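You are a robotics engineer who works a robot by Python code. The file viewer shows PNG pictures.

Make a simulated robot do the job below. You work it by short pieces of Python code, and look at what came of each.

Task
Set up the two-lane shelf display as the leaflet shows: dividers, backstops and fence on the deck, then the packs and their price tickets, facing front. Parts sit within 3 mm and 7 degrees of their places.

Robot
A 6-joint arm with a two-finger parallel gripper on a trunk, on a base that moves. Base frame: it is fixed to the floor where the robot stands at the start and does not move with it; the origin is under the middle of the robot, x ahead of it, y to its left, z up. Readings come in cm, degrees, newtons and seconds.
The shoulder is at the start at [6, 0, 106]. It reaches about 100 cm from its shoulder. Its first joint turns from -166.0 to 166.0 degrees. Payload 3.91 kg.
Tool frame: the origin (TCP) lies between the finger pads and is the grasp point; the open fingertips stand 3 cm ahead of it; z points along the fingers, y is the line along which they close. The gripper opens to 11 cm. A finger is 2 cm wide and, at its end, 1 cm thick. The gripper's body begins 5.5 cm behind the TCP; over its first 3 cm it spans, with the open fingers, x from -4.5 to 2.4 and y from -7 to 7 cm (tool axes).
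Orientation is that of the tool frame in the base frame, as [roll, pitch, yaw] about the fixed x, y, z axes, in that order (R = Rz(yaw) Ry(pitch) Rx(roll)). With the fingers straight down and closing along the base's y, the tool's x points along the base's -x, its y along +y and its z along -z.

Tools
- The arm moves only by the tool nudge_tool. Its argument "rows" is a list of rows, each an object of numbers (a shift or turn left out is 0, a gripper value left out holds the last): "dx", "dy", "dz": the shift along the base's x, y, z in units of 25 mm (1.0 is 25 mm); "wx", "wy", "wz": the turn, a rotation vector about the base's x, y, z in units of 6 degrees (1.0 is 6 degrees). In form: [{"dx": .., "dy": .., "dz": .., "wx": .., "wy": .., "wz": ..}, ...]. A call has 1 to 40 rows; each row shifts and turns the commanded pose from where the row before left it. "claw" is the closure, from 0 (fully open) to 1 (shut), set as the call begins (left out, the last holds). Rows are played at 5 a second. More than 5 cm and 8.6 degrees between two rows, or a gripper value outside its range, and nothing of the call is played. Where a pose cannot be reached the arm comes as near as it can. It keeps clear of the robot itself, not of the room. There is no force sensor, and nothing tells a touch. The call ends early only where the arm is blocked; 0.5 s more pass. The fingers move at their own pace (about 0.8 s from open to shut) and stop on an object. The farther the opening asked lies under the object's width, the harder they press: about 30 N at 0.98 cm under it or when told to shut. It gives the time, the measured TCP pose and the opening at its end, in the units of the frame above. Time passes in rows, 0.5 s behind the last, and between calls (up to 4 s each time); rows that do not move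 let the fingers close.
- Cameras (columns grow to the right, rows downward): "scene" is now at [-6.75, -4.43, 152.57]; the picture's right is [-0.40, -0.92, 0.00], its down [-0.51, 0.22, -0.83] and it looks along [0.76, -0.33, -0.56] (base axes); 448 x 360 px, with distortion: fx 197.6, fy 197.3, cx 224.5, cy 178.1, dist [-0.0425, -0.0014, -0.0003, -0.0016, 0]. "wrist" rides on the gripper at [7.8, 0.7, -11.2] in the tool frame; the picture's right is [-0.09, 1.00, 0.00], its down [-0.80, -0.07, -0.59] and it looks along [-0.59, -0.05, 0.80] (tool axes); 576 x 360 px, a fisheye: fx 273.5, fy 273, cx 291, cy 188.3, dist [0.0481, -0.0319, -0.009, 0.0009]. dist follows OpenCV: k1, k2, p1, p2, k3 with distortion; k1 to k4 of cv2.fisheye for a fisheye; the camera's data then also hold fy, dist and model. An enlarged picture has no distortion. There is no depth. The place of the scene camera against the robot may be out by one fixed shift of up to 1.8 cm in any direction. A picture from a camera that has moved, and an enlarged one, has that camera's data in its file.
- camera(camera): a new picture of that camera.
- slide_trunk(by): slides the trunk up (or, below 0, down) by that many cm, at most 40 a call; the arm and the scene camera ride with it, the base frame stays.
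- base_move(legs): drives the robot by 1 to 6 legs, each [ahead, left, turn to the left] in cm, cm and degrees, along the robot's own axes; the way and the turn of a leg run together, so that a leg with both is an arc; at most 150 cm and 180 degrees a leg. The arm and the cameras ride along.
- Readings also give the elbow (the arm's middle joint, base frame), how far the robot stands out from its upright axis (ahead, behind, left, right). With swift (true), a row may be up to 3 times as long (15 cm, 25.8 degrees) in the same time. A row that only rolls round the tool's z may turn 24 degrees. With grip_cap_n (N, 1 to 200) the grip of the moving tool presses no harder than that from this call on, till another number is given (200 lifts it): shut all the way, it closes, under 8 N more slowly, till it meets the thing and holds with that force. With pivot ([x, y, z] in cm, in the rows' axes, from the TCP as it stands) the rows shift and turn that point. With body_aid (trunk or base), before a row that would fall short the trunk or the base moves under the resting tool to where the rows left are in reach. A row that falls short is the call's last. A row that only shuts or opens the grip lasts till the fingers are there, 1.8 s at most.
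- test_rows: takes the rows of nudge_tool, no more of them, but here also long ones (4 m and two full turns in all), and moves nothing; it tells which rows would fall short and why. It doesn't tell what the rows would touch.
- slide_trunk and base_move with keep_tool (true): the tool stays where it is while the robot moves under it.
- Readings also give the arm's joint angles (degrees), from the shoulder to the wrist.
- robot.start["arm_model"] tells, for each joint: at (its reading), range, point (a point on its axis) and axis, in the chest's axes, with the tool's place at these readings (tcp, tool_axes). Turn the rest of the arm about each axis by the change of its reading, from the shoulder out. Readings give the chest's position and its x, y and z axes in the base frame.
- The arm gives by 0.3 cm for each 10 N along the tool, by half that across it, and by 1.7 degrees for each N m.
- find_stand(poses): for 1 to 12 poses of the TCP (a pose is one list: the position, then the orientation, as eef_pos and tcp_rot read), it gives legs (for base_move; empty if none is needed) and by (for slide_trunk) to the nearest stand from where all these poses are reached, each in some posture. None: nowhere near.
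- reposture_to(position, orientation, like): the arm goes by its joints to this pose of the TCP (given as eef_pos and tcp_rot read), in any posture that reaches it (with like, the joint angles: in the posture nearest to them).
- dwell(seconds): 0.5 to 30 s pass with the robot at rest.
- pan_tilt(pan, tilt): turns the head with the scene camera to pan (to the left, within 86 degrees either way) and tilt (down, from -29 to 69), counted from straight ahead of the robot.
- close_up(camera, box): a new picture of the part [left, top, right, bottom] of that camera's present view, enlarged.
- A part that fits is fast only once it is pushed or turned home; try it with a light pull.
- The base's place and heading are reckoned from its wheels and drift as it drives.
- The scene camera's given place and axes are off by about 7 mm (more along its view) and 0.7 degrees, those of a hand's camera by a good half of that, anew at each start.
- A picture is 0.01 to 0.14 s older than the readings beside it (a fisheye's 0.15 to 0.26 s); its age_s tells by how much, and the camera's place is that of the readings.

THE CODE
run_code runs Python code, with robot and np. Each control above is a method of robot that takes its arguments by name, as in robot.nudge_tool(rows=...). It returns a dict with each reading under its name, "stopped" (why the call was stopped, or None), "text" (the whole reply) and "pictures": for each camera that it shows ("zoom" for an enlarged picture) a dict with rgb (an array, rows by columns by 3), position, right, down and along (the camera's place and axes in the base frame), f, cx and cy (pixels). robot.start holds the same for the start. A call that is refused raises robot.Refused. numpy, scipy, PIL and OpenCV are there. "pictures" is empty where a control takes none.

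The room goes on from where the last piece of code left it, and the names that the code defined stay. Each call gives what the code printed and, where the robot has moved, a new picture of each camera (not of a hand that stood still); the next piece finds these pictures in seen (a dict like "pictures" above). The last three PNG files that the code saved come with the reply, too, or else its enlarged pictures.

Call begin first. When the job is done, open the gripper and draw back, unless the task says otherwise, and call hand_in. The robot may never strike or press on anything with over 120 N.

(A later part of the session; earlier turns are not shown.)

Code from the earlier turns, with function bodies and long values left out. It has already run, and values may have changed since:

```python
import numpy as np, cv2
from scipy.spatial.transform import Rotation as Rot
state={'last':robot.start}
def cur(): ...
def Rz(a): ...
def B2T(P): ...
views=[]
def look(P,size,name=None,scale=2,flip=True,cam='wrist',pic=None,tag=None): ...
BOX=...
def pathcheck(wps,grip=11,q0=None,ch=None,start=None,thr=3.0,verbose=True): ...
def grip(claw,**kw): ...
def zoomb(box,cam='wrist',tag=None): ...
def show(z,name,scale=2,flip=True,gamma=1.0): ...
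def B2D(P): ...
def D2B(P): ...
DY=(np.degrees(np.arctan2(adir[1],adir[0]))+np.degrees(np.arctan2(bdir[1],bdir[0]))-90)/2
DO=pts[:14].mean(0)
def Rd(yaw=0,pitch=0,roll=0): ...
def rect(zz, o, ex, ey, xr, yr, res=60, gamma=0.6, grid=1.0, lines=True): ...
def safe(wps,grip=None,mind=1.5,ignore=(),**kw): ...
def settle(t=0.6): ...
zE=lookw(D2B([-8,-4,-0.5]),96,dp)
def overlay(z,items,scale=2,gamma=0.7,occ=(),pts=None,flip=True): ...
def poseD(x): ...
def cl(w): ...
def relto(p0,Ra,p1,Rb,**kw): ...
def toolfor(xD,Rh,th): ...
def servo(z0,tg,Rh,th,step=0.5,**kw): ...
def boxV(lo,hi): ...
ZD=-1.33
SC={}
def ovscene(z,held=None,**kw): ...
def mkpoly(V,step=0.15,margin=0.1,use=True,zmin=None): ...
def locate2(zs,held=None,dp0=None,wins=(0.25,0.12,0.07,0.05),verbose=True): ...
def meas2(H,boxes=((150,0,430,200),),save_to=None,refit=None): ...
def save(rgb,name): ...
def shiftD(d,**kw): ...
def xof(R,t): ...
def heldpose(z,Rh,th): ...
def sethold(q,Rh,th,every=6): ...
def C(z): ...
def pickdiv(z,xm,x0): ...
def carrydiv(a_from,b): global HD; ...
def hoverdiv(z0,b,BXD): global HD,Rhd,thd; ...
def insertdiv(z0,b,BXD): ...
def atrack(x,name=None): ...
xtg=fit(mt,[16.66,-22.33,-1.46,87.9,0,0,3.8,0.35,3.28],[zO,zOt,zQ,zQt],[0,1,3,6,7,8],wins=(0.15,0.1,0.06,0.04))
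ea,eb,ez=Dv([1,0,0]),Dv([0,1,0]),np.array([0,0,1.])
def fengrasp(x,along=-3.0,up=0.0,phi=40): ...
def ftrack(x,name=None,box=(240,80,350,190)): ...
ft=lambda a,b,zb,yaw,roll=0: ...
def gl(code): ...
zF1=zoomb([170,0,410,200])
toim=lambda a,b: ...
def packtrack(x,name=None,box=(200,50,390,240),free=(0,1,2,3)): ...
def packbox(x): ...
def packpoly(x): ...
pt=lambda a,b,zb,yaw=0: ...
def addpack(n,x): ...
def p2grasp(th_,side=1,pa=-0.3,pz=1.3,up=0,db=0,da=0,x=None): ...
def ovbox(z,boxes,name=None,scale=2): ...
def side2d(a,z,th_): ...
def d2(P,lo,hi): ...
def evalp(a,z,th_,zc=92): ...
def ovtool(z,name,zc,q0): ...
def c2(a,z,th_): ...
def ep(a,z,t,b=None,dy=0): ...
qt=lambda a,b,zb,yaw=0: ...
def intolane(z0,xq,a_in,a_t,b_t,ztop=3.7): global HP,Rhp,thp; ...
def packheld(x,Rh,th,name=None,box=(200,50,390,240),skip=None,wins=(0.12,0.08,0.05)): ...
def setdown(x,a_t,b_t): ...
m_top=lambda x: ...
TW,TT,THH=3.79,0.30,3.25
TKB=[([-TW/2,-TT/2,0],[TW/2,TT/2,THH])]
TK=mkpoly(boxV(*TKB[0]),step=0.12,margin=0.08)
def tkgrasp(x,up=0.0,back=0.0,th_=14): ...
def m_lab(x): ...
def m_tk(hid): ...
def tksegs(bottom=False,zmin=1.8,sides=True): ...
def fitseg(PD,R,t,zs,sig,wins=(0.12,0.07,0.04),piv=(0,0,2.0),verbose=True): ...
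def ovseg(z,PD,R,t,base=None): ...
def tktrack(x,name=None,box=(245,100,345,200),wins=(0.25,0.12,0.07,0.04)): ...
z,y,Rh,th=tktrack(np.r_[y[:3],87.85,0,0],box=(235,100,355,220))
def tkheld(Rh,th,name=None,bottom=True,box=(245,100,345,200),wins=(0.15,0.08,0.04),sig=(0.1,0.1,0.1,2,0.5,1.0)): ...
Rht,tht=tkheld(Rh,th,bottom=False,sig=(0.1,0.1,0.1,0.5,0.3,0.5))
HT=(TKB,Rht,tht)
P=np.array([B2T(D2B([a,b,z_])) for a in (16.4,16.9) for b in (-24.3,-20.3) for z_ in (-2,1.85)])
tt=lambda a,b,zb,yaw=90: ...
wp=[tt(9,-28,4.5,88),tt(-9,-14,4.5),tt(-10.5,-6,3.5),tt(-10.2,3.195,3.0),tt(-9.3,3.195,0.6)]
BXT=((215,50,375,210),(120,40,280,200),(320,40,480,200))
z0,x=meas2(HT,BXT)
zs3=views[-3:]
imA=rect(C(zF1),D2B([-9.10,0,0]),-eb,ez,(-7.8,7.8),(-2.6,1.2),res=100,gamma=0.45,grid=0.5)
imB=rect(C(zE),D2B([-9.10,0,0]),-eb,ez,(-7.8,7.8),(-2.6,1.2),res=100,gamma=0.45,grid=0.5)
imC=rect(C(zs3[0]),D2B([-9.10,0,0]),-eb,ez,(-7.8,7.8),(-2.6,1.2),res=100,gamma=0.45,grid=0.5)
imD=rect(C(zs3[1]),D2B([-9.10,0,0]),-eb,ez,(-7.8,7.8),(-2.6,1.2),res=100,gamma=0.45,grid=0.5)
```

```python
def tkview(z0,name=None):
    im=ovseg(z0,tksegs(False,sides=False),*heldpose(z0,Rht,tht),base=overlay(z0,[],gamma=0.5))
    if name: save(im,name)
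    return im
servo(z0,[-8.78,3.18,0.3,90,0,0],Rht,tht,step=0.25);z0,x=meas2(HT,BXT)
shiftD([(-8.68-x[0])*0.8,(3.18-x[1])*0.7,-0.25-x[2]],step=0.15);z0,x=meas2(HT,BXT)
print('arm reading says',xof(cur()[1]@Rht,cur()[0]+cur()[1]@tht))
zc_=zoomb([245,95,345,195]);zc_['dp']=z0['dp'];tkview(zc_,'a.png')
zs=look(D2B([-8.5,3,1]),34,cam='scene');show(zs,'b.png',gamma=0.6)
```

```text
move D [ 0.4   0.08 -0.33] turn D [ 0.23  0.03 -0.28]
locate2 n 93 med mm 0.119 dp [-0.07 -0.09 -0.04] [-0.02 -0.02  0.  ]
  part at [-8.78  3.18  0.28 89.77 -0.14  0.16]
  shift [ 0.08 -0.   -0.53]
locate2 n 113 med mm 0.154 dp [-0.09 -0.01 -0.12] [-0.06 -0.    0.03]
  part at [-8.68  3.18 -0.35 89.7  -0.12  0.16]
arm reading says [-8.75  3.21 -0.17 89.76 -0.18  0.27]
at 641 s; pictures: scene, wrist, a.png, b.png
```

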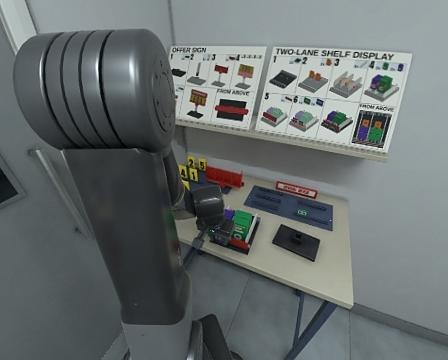

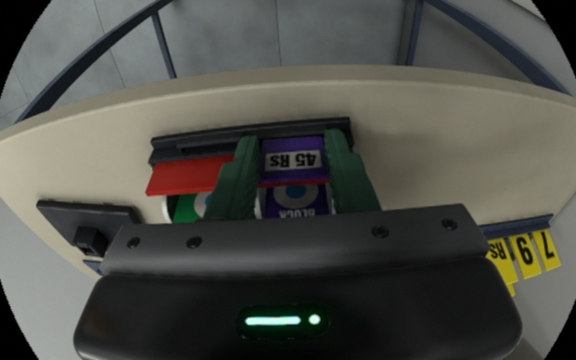

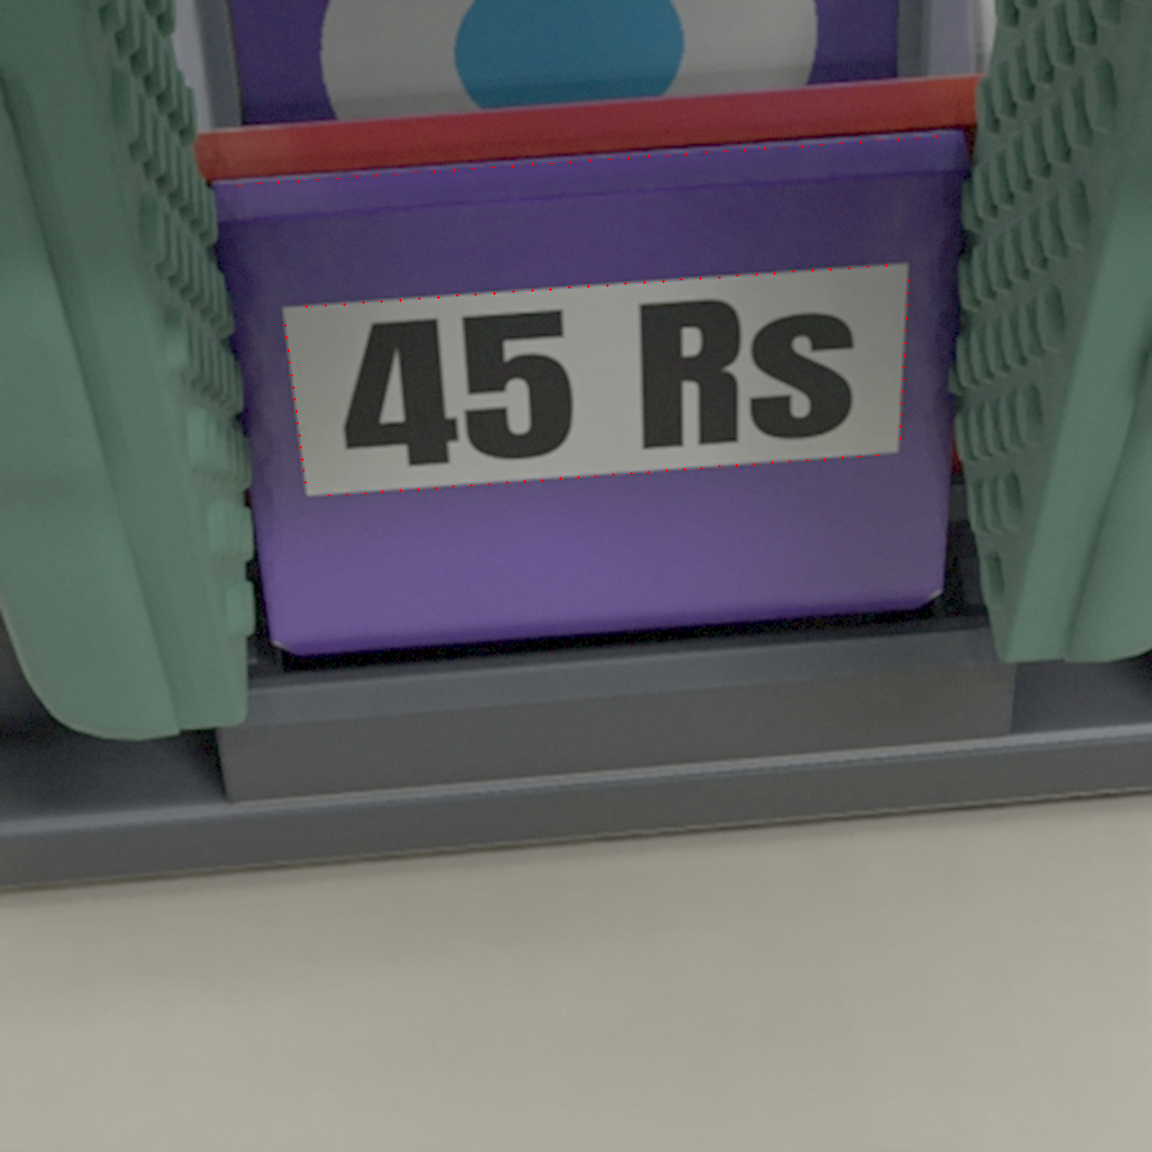

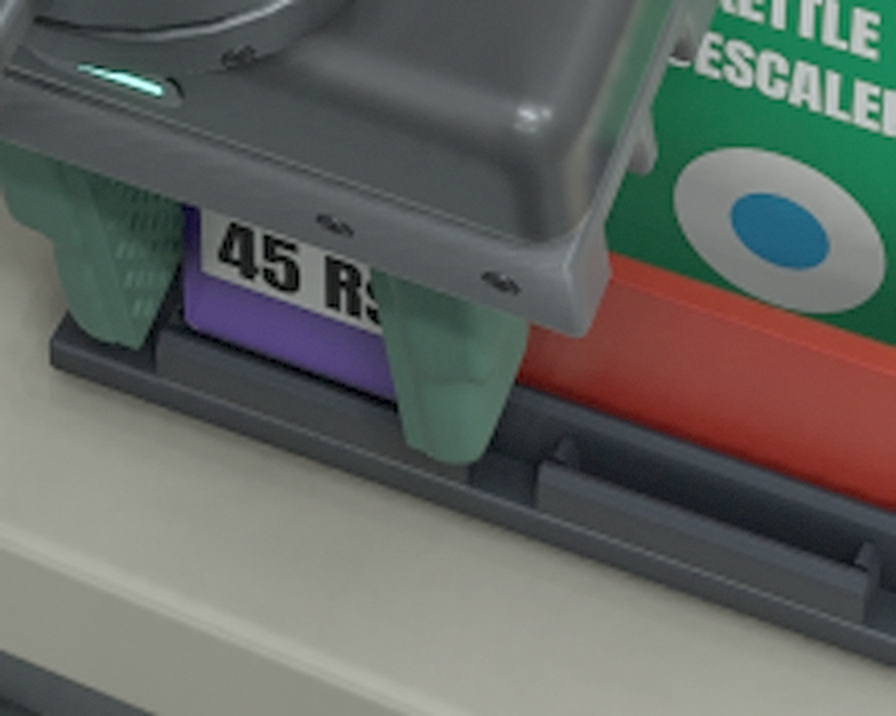

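```python
shiftD([0.05,0,-0.85-x[2]],step=0.12);z0,x=meas2(HT,BXT);R_,t_=tkheld(Rht,tht,bottom=False)
assert x[2]<-0.65 and np.linalg.norm(t_-tht)<0.12
shiftD([0,0,-1.33-0.15-x[2]],step=0.1);z0,x=meas2(HT,BXT);R_,t_=tkheld(Rht,tht,bottom=False)
zc_=zoomb([245,95,345,195]);zc_['dp']=z0['dp'];tkview(zc_,'a.png')
```

```text
shift [ 0.05  0.   -0.5 ]
locate2 n 105 med mm 0.132 dp [-0.04 -0.07 -0.04] [-0.06 -0.02  0.01]
  part at [-8.54  3.14 -0.85 89.84 -0.05 -0.09]
fitseg n 129 med mm 0.064 corr [ 0.   -0.    0.01  0.87 -0.1   0.03] sd [0.   0.03 0.03 0.31 0.36 0.42]
  finger corner in ticket [ 0.01 -0.32  1.66] turn vs nominal [-1.25 -0.01  0.17]
  shift [ 0.    0.   -0.63]
locate2 n 77 med mm 0.073 dp [-0.05 -0.01  0.06] [-0.03  0.02  0.02]
  part at [-8.57  3.17 -1.28 89.91 -0.18  0.01]
fitseg n 129 med mm 0.054 corr [ 0.    0.    0.01  0.67 -0.1   0.03] sd [0.   0.03 0.03 0.3  0.36 0.41]
  finger corner in ticket [ 0.01 -0.32  1.66] turn vs nominal [-1.04 -0.01  0.17]
at 644 s; pictures: scene, wrist, a.png
```

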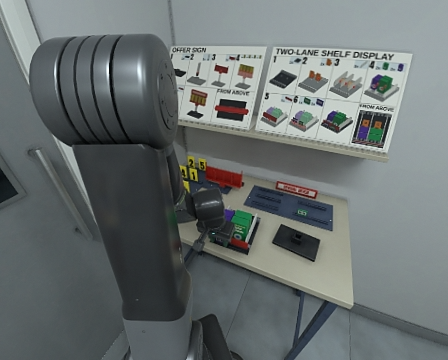

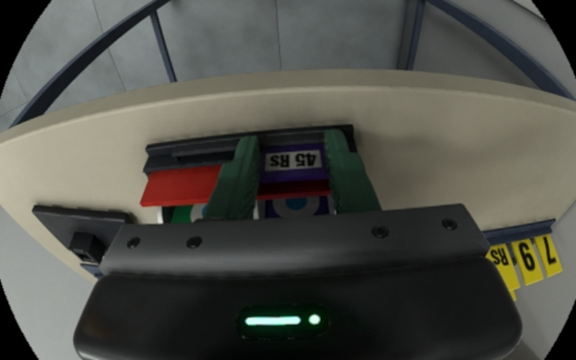

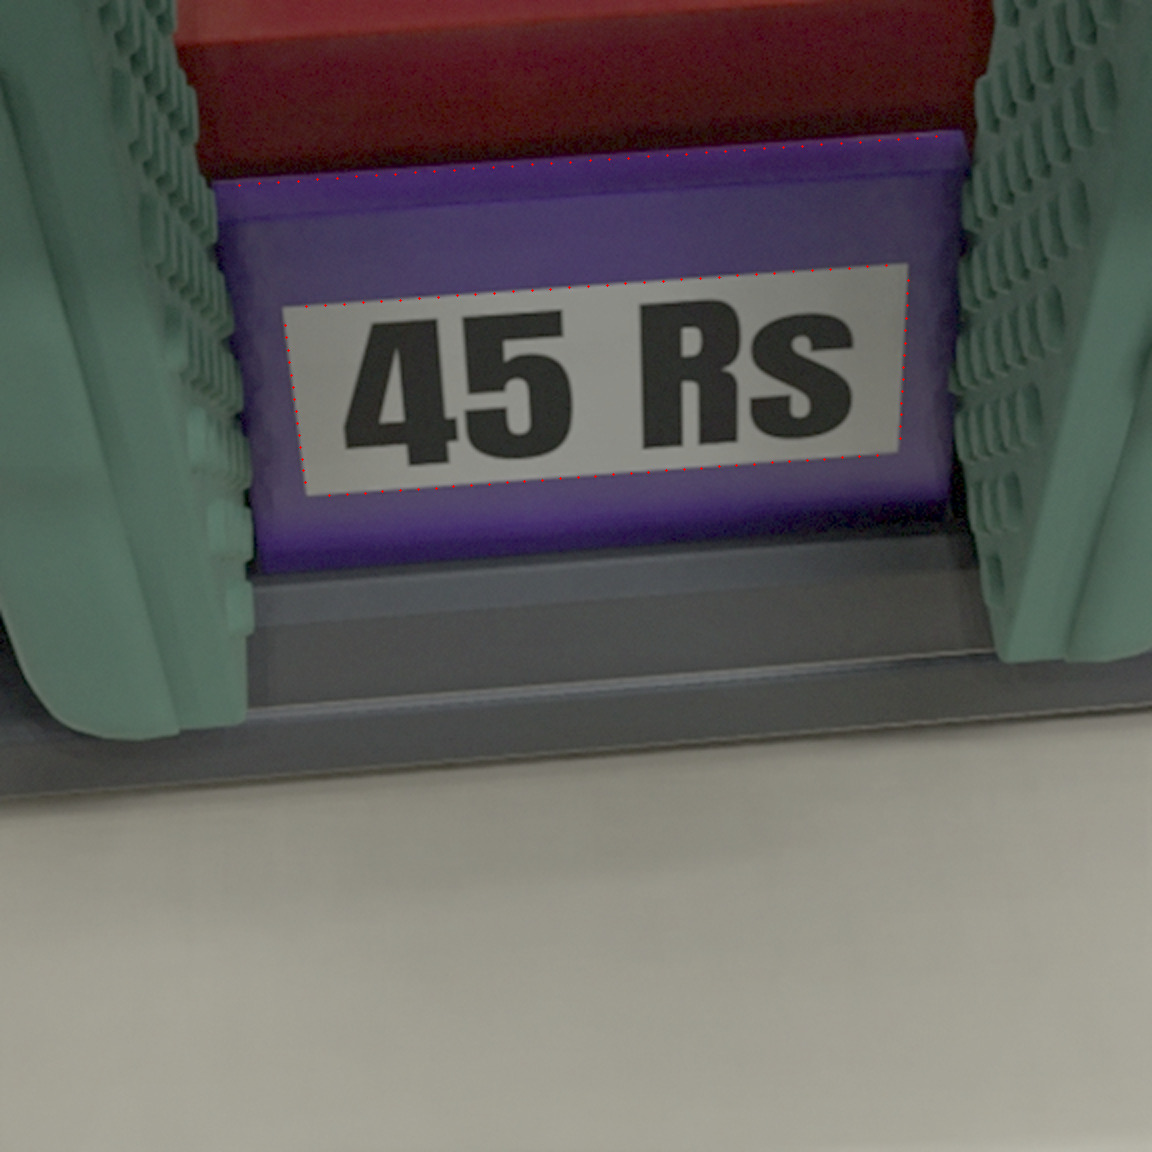

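```python
shiftD([0,0,0.12],step=0.1);r=grip(cl(4.5));sethold(None,None,None)
shiftD([-1.2,0,0.3],step=0.4);shiftD([0,0,3.0],step=1.0);r=grip(cl(4.7));settle()
def tkcheck(b,name):
    zs_=[zoomb(bx) for bx in BXT];locate2(zs_);z=zs_[0];PD=tksegs()
    Rv,tv=fitseg(PD,*poseD([-8.625,b,ZD,90,0,0]),[z],[0.1,0.04,0.3,1.0,1.0,0.3],wins=(0.25,0.12,0.07,0.04));print(xof(Rv,tv));save(ovseg(z,PD,Rv,tv,base=ovscene(z)),name);return xof(Rv,tv)
SC['tkL']=mkpoly(np.array(boxV([-8.775,3.18-TW/2,ZD],[-8.475,3.18+TW/2,ZD+THH])),step=0.25,use=False)
xTL=tkcheck(3.18,'a.png')
```

```text
shift [0.   0.   0.12]
  shift [-1.2  0.   0.3]
  shift [0. 0. 3.]
locate2 n 195 med mm 0.142 dp [ 0.03  0.01 -0.08] [-0.08  0.03 -0.  ]
fitseg n 157 med mm 0.075 corr [ 0.01  0.04  0.1   0.93 -0.09 -0.03] sd [0.   0.02 0.02 0.24 0.26 0.23]
[-8.69  3.2  -1.23 89.97 -0.09  0.93]
at 651 s; pictures: scene, wrist, a.png
```

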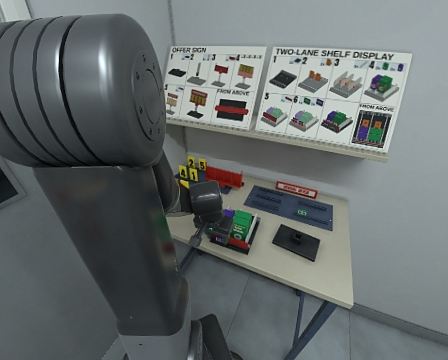

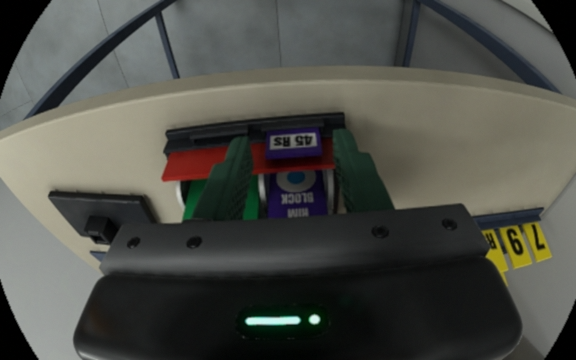

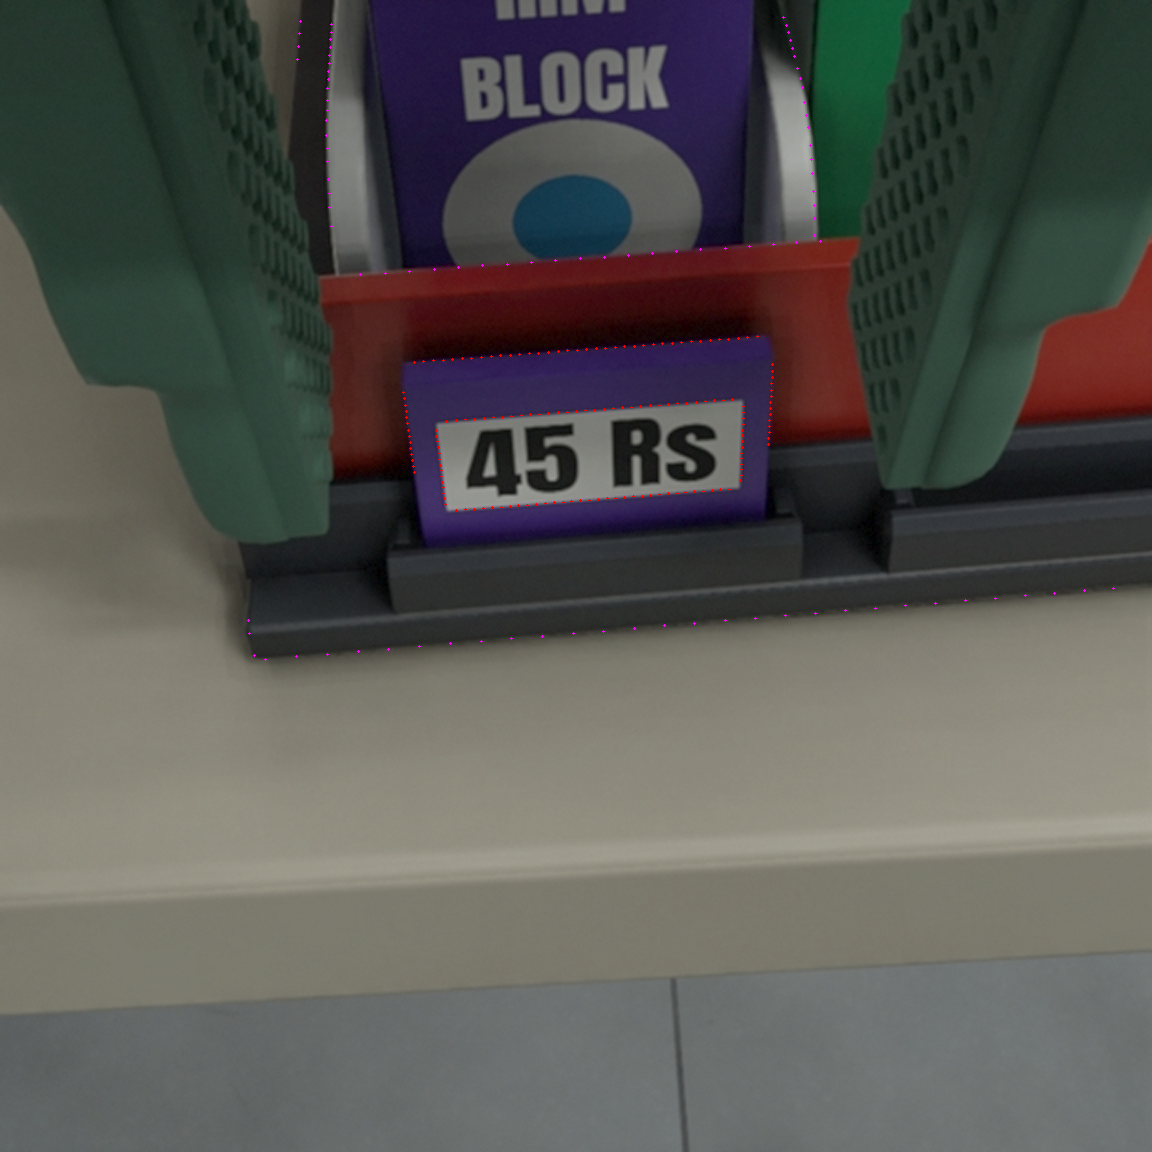

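```python
P=np.array([B2T(v@Rz(DY).T+DO) for v in SC['tkL']['V']]);BOX['tkL']=(P.min(0).tolist(),P.max(0).tolist())
xt=np.r_[xtg[0]+0.05,xtg[1]-0.05,-1.44,87.85,0,0]
wp=[tkgrasp([-10.3,3.2,4,90,0,0]),tkgrasp([-10.3,-6,4,90,0,0]),tkgrasp([-9,-14,5,90,0,0]),tkgrasp(xt,up=6,back=8),tkgrasp(xt,up=0.6,back=4.0),tkgrasp(xt,up=0.6,back=2.2)]
r=safe(wp,mind=0.7,step=3.5);settle()
z,y,Rh,th=tktrack(xt,box=(240,130,345,235),wins=(0.3,0.2,0.1,0.05),name='a.png')
```

```text
q end [ 60.7   45.12   0.    73.79   3.87  47.46 -14.25] {'table': (2.2, 'T[1.0, -3.4, 3.0]'), 'tickets': (1.5, 'T[-1.0, 2.4, 3.0]')}
t 651.3 pos [55.14, -14.33, 98.38] rot [179.8, 14.3, 133.6] grip 4.72 J [22.7, 10.4, 0.0, 120.7, -9.4, 36.0, 30.8] stopped None
t 652.2 pos [48.53, -20.38, 98.29] rot [179.9, 14.0, 133.2] grip 4.72 J [40.9, 10.0, 0.0, 119.8, -2.4, 36.2, 7.7] stopped None
t 653.3 pos [43.78, -27.1, 99.29] rot [-179.6, 13.7, 134.0] grip 4.72 J [56.6, 13.1, 0.0, 112.7, 3.1, 40.7, -12.4] stopped None
t 655.6 pos [50.07, -45.29, 98.9] rot [-179.9, 14.2, 131.2] grip 4.72 J [62.0, 34.7, 0.0, 81.9, 4.0, 49.5, -15.5] stopped None
t 656.6 pos [52.61, -48.34, 93.44] rot [179.6, 13.8, 131.3] grip 4.72 J [61.3, 43.2, 0.0, 77.2, 4.5, 46.2, -15.2] stopped None
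t 657.7 pos [53.89, -49.75, 93.58] rot [-179.9, 14.0, 131.3] grip 4.72 J [60.7, 44.8, 0.0, 74.0, 3.8, 47.4, -14.1] stopped None
fitseg n 157 med mm 0.018 corr [-0.01 -0.25  0.04  0.02 -0.01 -0.12] sd [0.   0.02 0.02 0.2  0.09 0.19]
[ 16.94 -22.4   -1.4   87.73  -0.01   0.02] finger corner in ticket [-0.02  1.81  2.3 ] (aim 0,-0.35,1.63) width axis [ 0.  1. -0.]
at 658 s; pictures: scene, wrist, a.png
```

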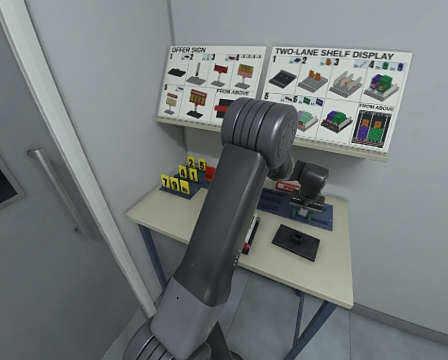

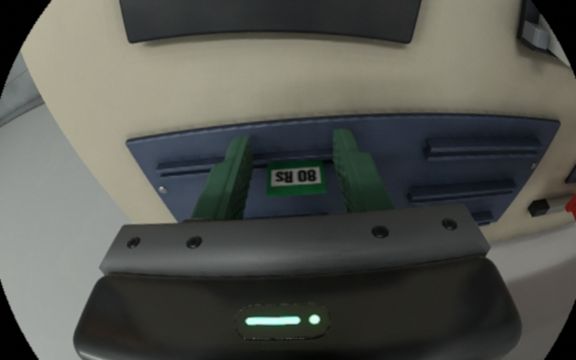

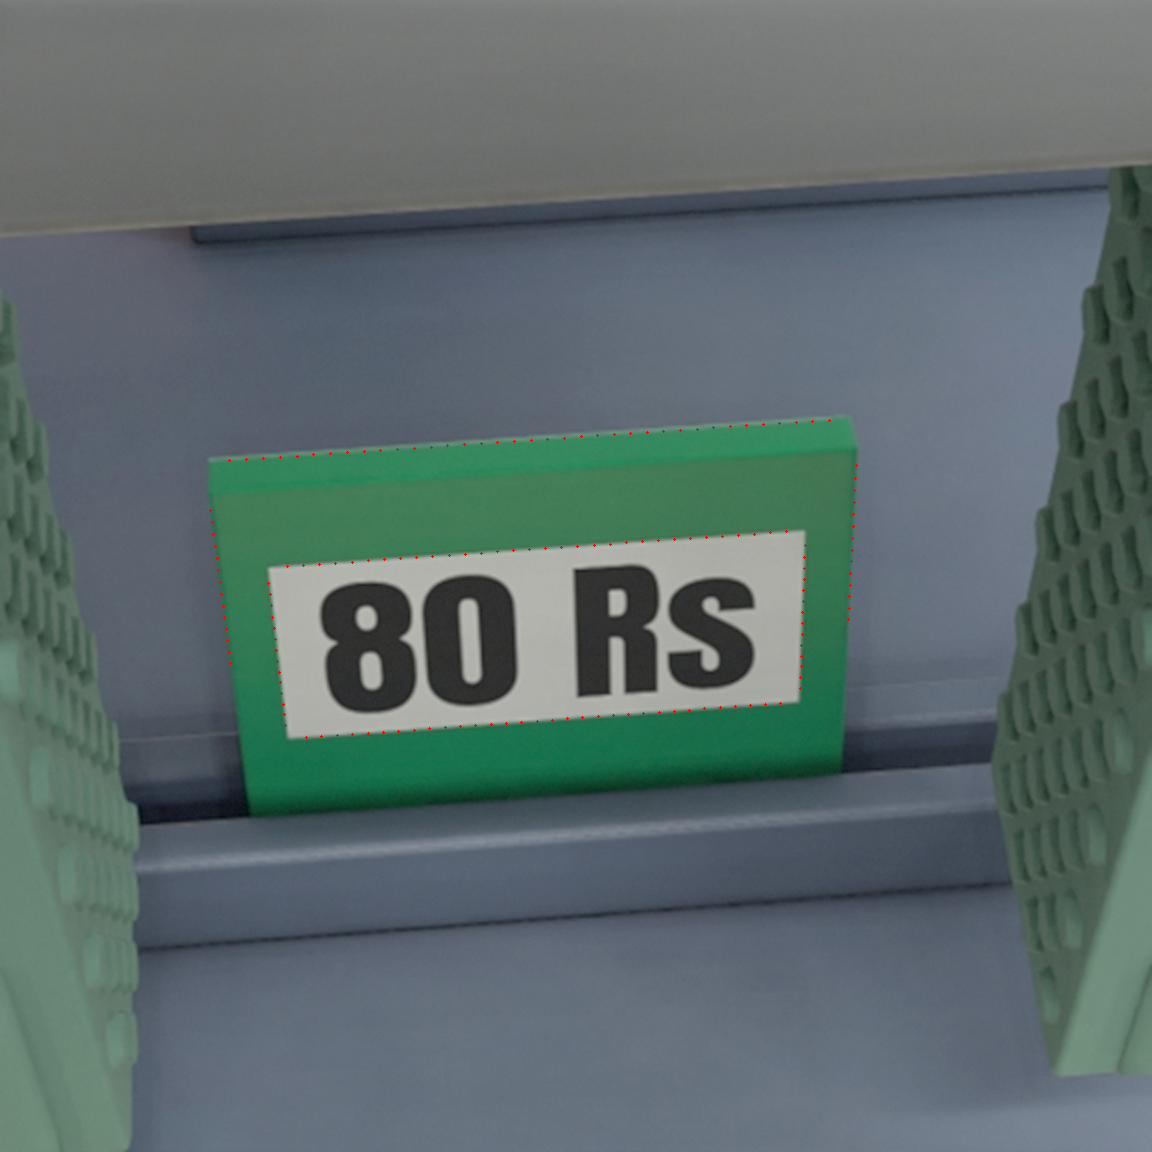

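```python
p,R=tkgrasp(np.r_[y[:3],87.8,0,0],up=0.35)
for up in (0.35,1.5): pathcheck([tkgrasp(np.r_[y[:3],87.8,0,0],up=up)],grip=4.7)
relto(C(z)['tcp'],C(z)['R'],p,R,step=0.5);settle()
z,y,Rh,th=tktrack(np.r_[y[:3],87.8,0,0])
e=(np.array([-1,0,3])-th)@Rh
shiftD([(e[1]+0.35)*0.9,-e[0]*0.8,1.65-e[2]],step=0.2);settle()
z,y,Rh,th=tktrack(np.r_[y[:3],87.8,0,0],'a.png')
```

```text
q end [ 60.17  47.61   0.    69.21   3.53  49.43 -13.37] {'shelf': (2.3, 'L4'), 'table': (2.0, 'T[1.0, -3.4, 3.0]'), 'tickets': (0.3, 'T[-1.0, 2.4, 1.5]')}
q end [ 60.16  46.74   0.    68.71   3.46  50.79 -13.26] {'shelf': (1.4, 'L4'), 'tickets': (0.4, 'T[-1.0, 2.4, 3.0]')}
  move D [ 2.16 -0.06 -0.31] turn D [-0.01  0.08  0.1 ]
fitseg n 157 med mm 0.02 corr [-0.03  0.14 -0.06  0.14  0.01  0.09] sd [0.   0.02 0.02 0.19 0.09 0.18]
[ 16.79 -22.42  -1.46  87.89   0.01   0.14] finger corner in ticket [ 0.03 -0.41  2.1 ] (aim 0,-0.35,1.63) width axis [ 0.  1. -0.]
  shift [-0.05 -0.02 -0.45]
fitseg n 157 med mm 0.015 corr [0.05 0.07 0.06 0.17 0.   0.04] sd [0.   0.02 0.02 0.19 0.09 0.18]
[ 16.72 -22.37  -1.39  87.84   0.     0.17] finger corner in ticket [ 0.03 -0.35  1.58] (aim 0,-0.35,1.63) width axis [ 0.  1. -0.]
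at 662 s; pictures: scene, wrist, a.png
```

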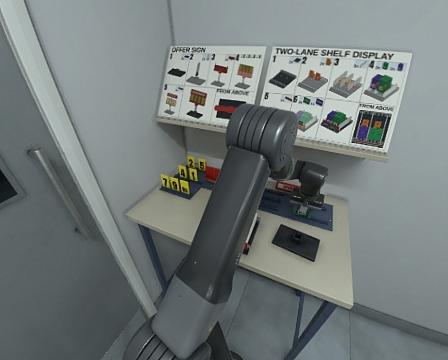

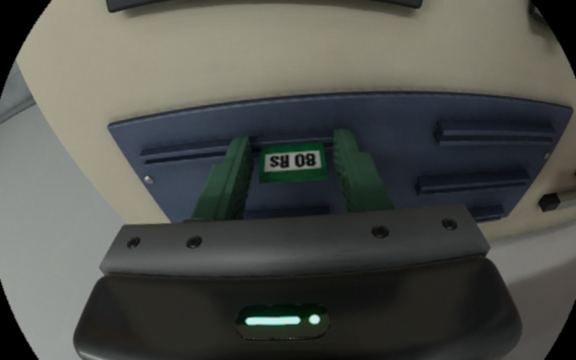

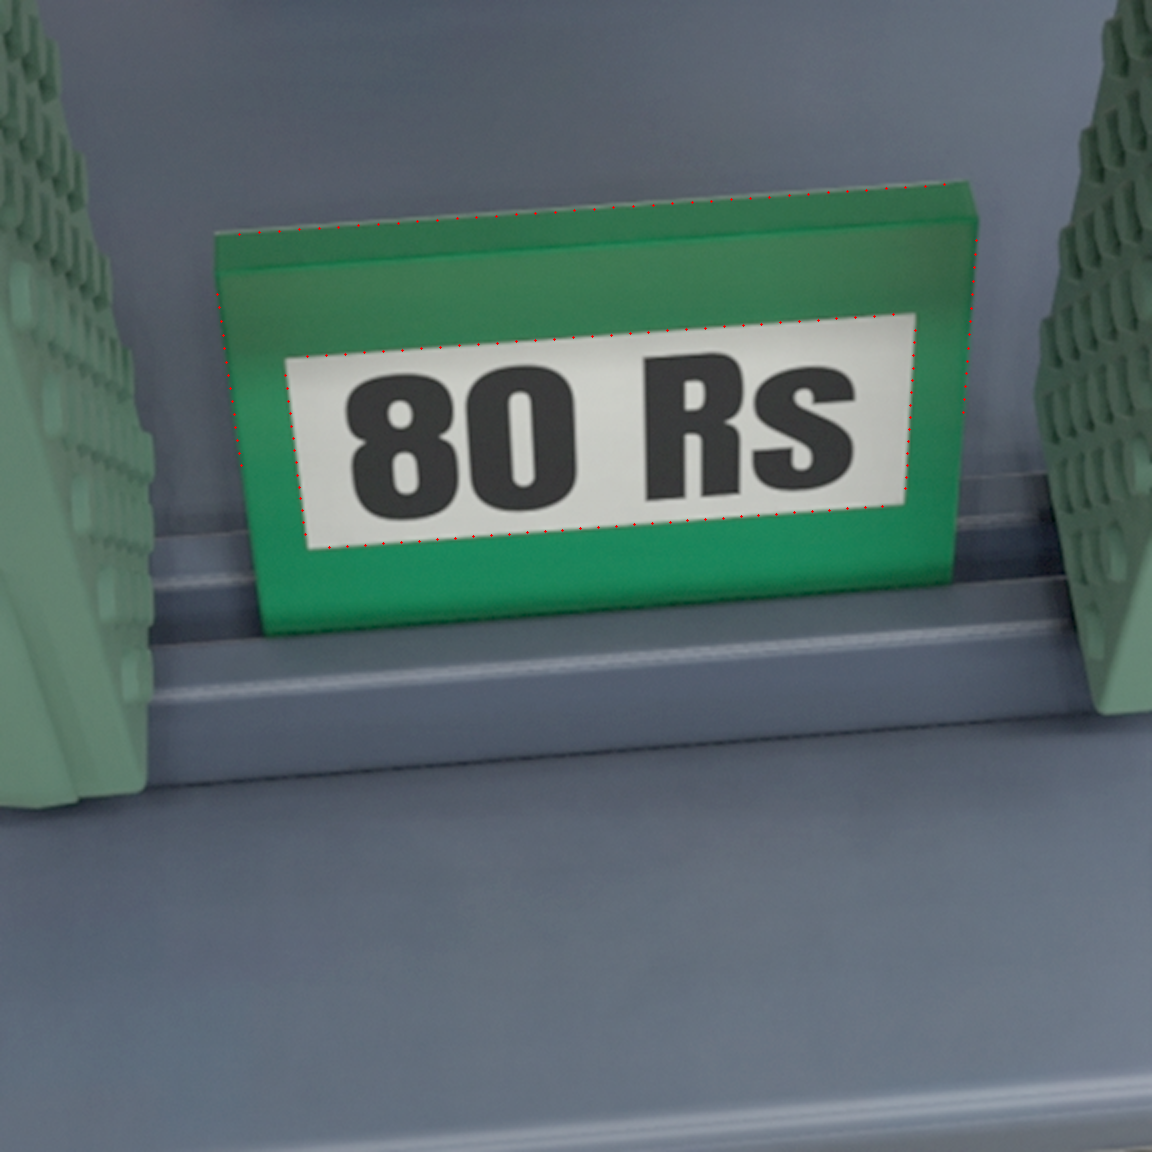

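```python
r=grip(cl(4.1));r=grip(1.0,grip_cap_n=16);settle();print(state['last']['grip_width'])
assert 3.55<state['last']['grip_width']<3.9
shiftD([0,0,1.45],step=0.25);settle()
Rht,tht=tkheld(Rh,th,'b.png',bottom=False,sig=(0.1,0.1,0.1,0.5,0.3,0.5))
BOX.pop('tickets');sethold(TK,Rht,tht,every=6);HT=(TKB,Rht,tht)
shiftD([-2.5,0,0.2],step=0.8)
wp=[tt(9,-22,4.5,88),tt(-9,-14,4.5),tt(-10.4,-8,3.5),tt(-10.2,-2.395,3.0),tt(-9.3,-2.395,0.6)]
r=safe(wp,mind=0.3,step=3)
z0,x=meas2(HT,BXT);save(ovseg(z0,tksegs(),*heldpose(z0,Rht,tht),base=ovscene(z0,HT)),'a.png')
```

```text
3.73
  shift [0.   0.   1.45]
fitseg n 129 med mm 0.016 corr [ 0.02 -0.04 -0.06  0.08 -0.11 -0.11] sd [0.   0.02 0.02 0.25 0.24 0.28]
  finger corner in ticket [ 0.   -0.31  1.64] turn vs nominal [-0.23  0.16  0.06]
  shift [-2.5  0.   0.2]
q end [ 33.81  15.71   0.   122.25  -7.05  28.32  18.49] {'table': (2.5, 'T[-0.2, -1.9, 4.5]'), 'deck': (0.4, 'T[-0.2, -1.9, 4.5]'), 'dM': (1.5, 'T[-1.0, 2.9, 3.0]'), 'socket': (2.3, 'T[-0.2, -1.9, 4.5]'), 'dR': (1.6, 'T[-1.0, -2.9, 3.0]'), 'fence': (0.5, 'T[-1.0, -2.9, 3.0]'), 'G2': (2.8, 'T[-1.0, -2.9, 3.0]'), 'tkL': (0.9, 'T[-1.0, 2.9, 3.0]')}
t 670.3 pos [50.22, -45.46, 98.85] rot [180.0, 14.3, 131.8] grip 3.73 J [61.9, 34.7, 0.0, 82.0, 4.3, 49.4, -16.0] stopped None
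t 672.9 pos [43.62, -26.95, 98.91] rot [-179.8, 14.4, 133.3] grip 3.73 J [56.7, 12.9, 0.0, 113.8, 3.6, 39.0, -12.2] stopped None
t 674.0 pos [46.99, -21.75, 97.85] rot [-179.9, 14.4, 133.5] grip 3.73 J [45.0, 10.6, 0.0, 120.0, -0.8, 35.0, 2.2] stopped None
t 674.8 pos [51.37, -18.01, 97.27] rot [-179.6, 13.9, 134.1] grip 3.73 J [33.3, 11.3, 0.0, 121.3, -5.9, 34.1, 17.2] stopped None
t 675.5 pos [51.88, -18.86, 94.87] rot [-179.9, 14.2, 133.4] grip 3.73 J [34.3, 15.8, 0.0, 122.0, -6.5, 28.3, 17.7] stopped None
locate2 n 108 med mm 0.129 dp [-0.08  0.11 -0.04] [-0.06  0.07  0.12]
  part at [-9.17 -2.45  0.64 89.99 -0.09 -0.11]
at 676 s; pictures: scene, wrist, b.png, a.png
```

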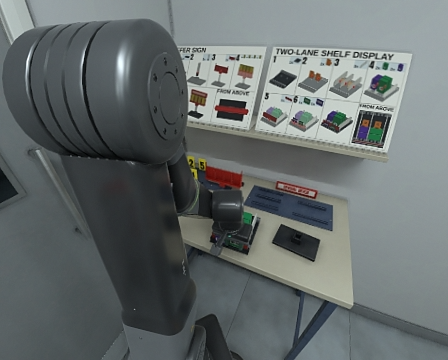

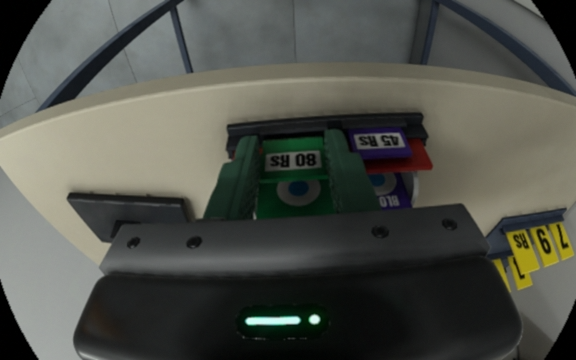

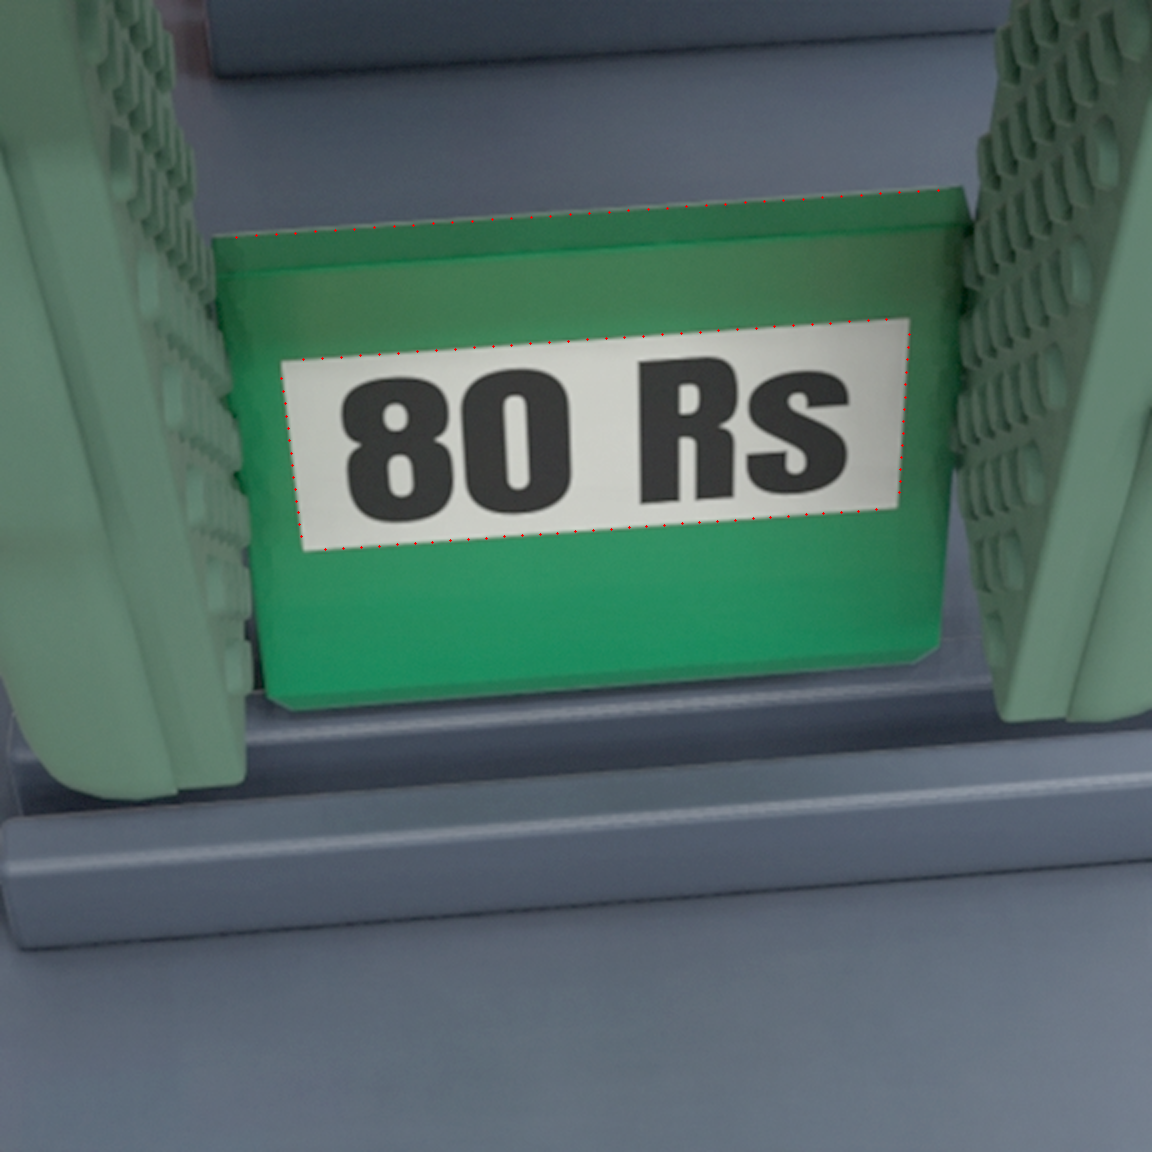

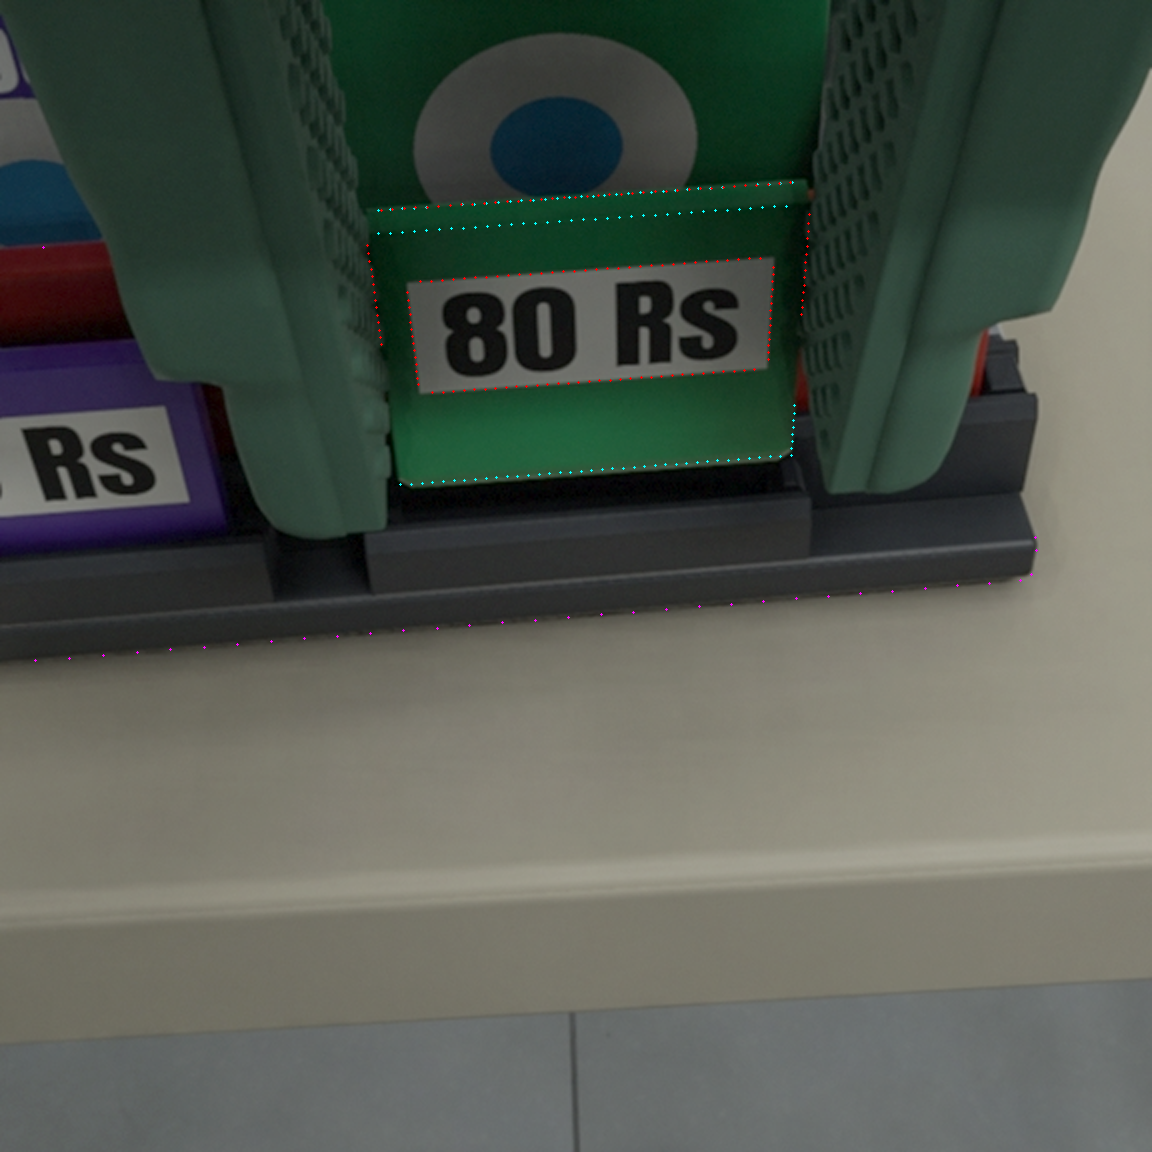

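```python
servo(z0,[-8.76,-2.40,0.3,90,0,0],Rht,tht,step=0.25);z0,x=meas2(HT,BXT)
shiftD([(-8.66-x[0])*0.8,(-2.40-x[1])*0.7,-0.25-x[2]],step=0.15);z0,x=meas2(HT,BXT)
print('arm reading says',xof(cur()[1]@Rht,cur()[0]+cur()[1]@tht))
zc_=zoomb([245,95,345,195]);zc_['dp']=z0['dp'];tkview(zc_,'a.png')
```

```text
move D [ 0.42  0.06 -0.34] turn D [-0.09  0.11  0.01]
locate2 n 113 med mm 0.14 dp [-0.15 -0.04  0.07] [-0.09  0.07  0.11]
  part at [-8.74 -2.38  0.3  90.   -0.1  -0.13]
  shift [ 0.06 -0.01 -0.55]
locate2 n 121 med mm 0.134 dp [-0.07 -0.03 -0.05] [-0.09  0.04  0.09]
  part at [-8.69 -2.41 -0.23 90.04 -0.15 -0.12]
arm reading says [-8.69 -2.31 -0.14 90.02 -0.16 -0.07]
at 679 s; pictures: scene, wrist, a.png
```

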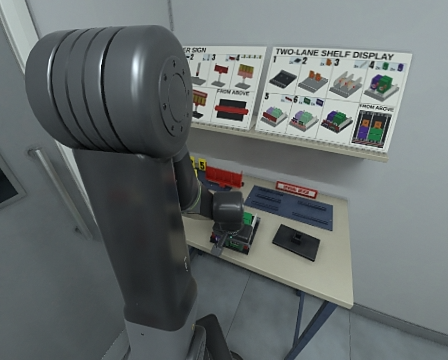

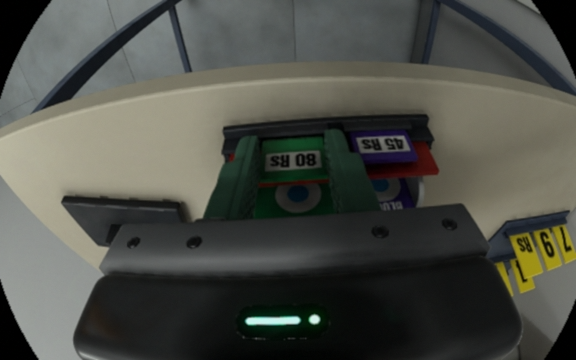

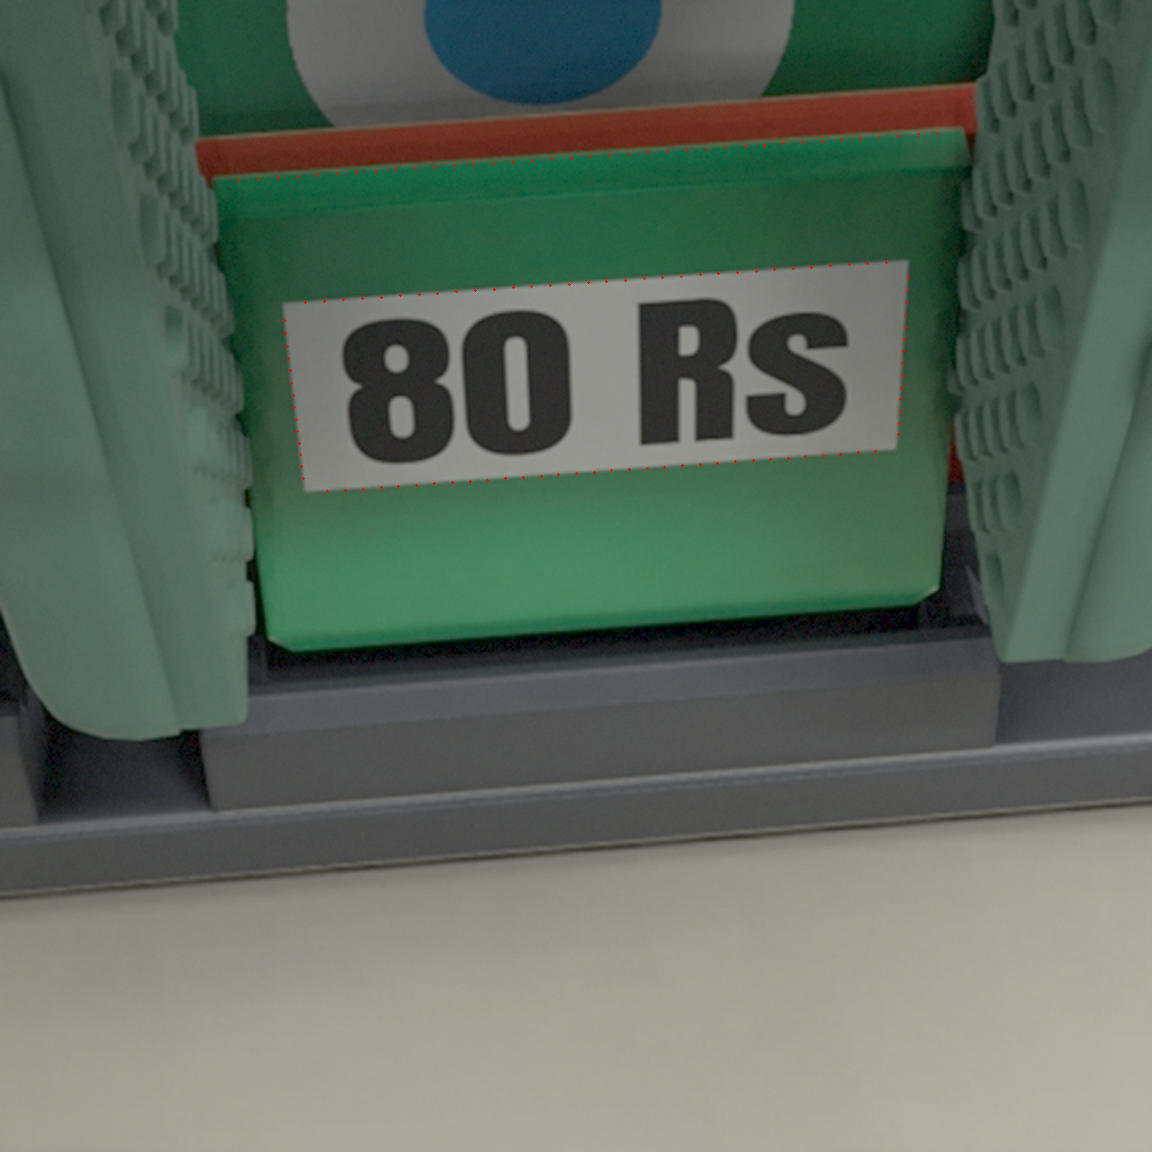

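```python
shiftD([0.06,0.07,-0.1],step=0.1);z0,x=meas2(HT,BXT)
shiftD([(-8.62-x[0])*0.5,0,-0.85-x[2]],step=0.12);z0,x=meas2(HT,BXT);R_,t_=tkheld(Rht,tht,bottom=False)
assert x[2]<-0.65 and np.linalg.norm(t_-tht)<0.12
shiftD([0,0,-1.33-0.15-x[2]],step=0.1);z0,x=meas2(HT,BXT);R_,t_=tkheld(Rht,tht,bottom=False)
zc_=zoomb([245,95,345,195]);zc_['dp']=z0['dp'];tkview(zc_,'a.png')
```

```text
shift [ 0.06  0.07 -0.1 ]
locate2 n 117 med mm 0.111 dp [-0.1   0.04 -0.07] [-0.06  0.03  0.07]
  part at [-8.68 -2.35 -0.36 90.04 -0.07 -0.12]
  shift [ 0.03  0.   -0.49]
locate2 n 110 med mm 0.139 dp [ 0.03  0.07 -0.04] [-0.09  0.04  0.11]
  part at [-8.59 -2.34 -0.84 89.95 -0.07 -0.37]
fitseg n 129 med mm 0.054 corr [-0.   -0.    0.01  0.81 -0.13  0.12] sd [0.   0.03 0.03 0.31 0.36 0.41]
  finger corner in ticket [ 0.   -0.32  1.64] turn vs nominal [-1.05  0.3  -0.06]
  shift [ 0.    0.   -0.64]
locate2 n 99 med mm 0.112 dp [ 0.01 -0.04 -0.1 ] [-0.04  0.02  0.04]
  part at [-8.51 -2.3  -1.36 89.97  0.08 -0.53]
fitseg n 129 med mm 0.051 corr [-0.   -0.    0.01  0.67 -0.14  0.12] sd [0.   0.03 0.03 0.3  0.36 0.41]
  finger corner in ticket [ 0.   -0.31  1.64] turn vs nominal [-0.91  0.3  -0.06]
at 684 s; pictures: scene, wrist, a.png
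```

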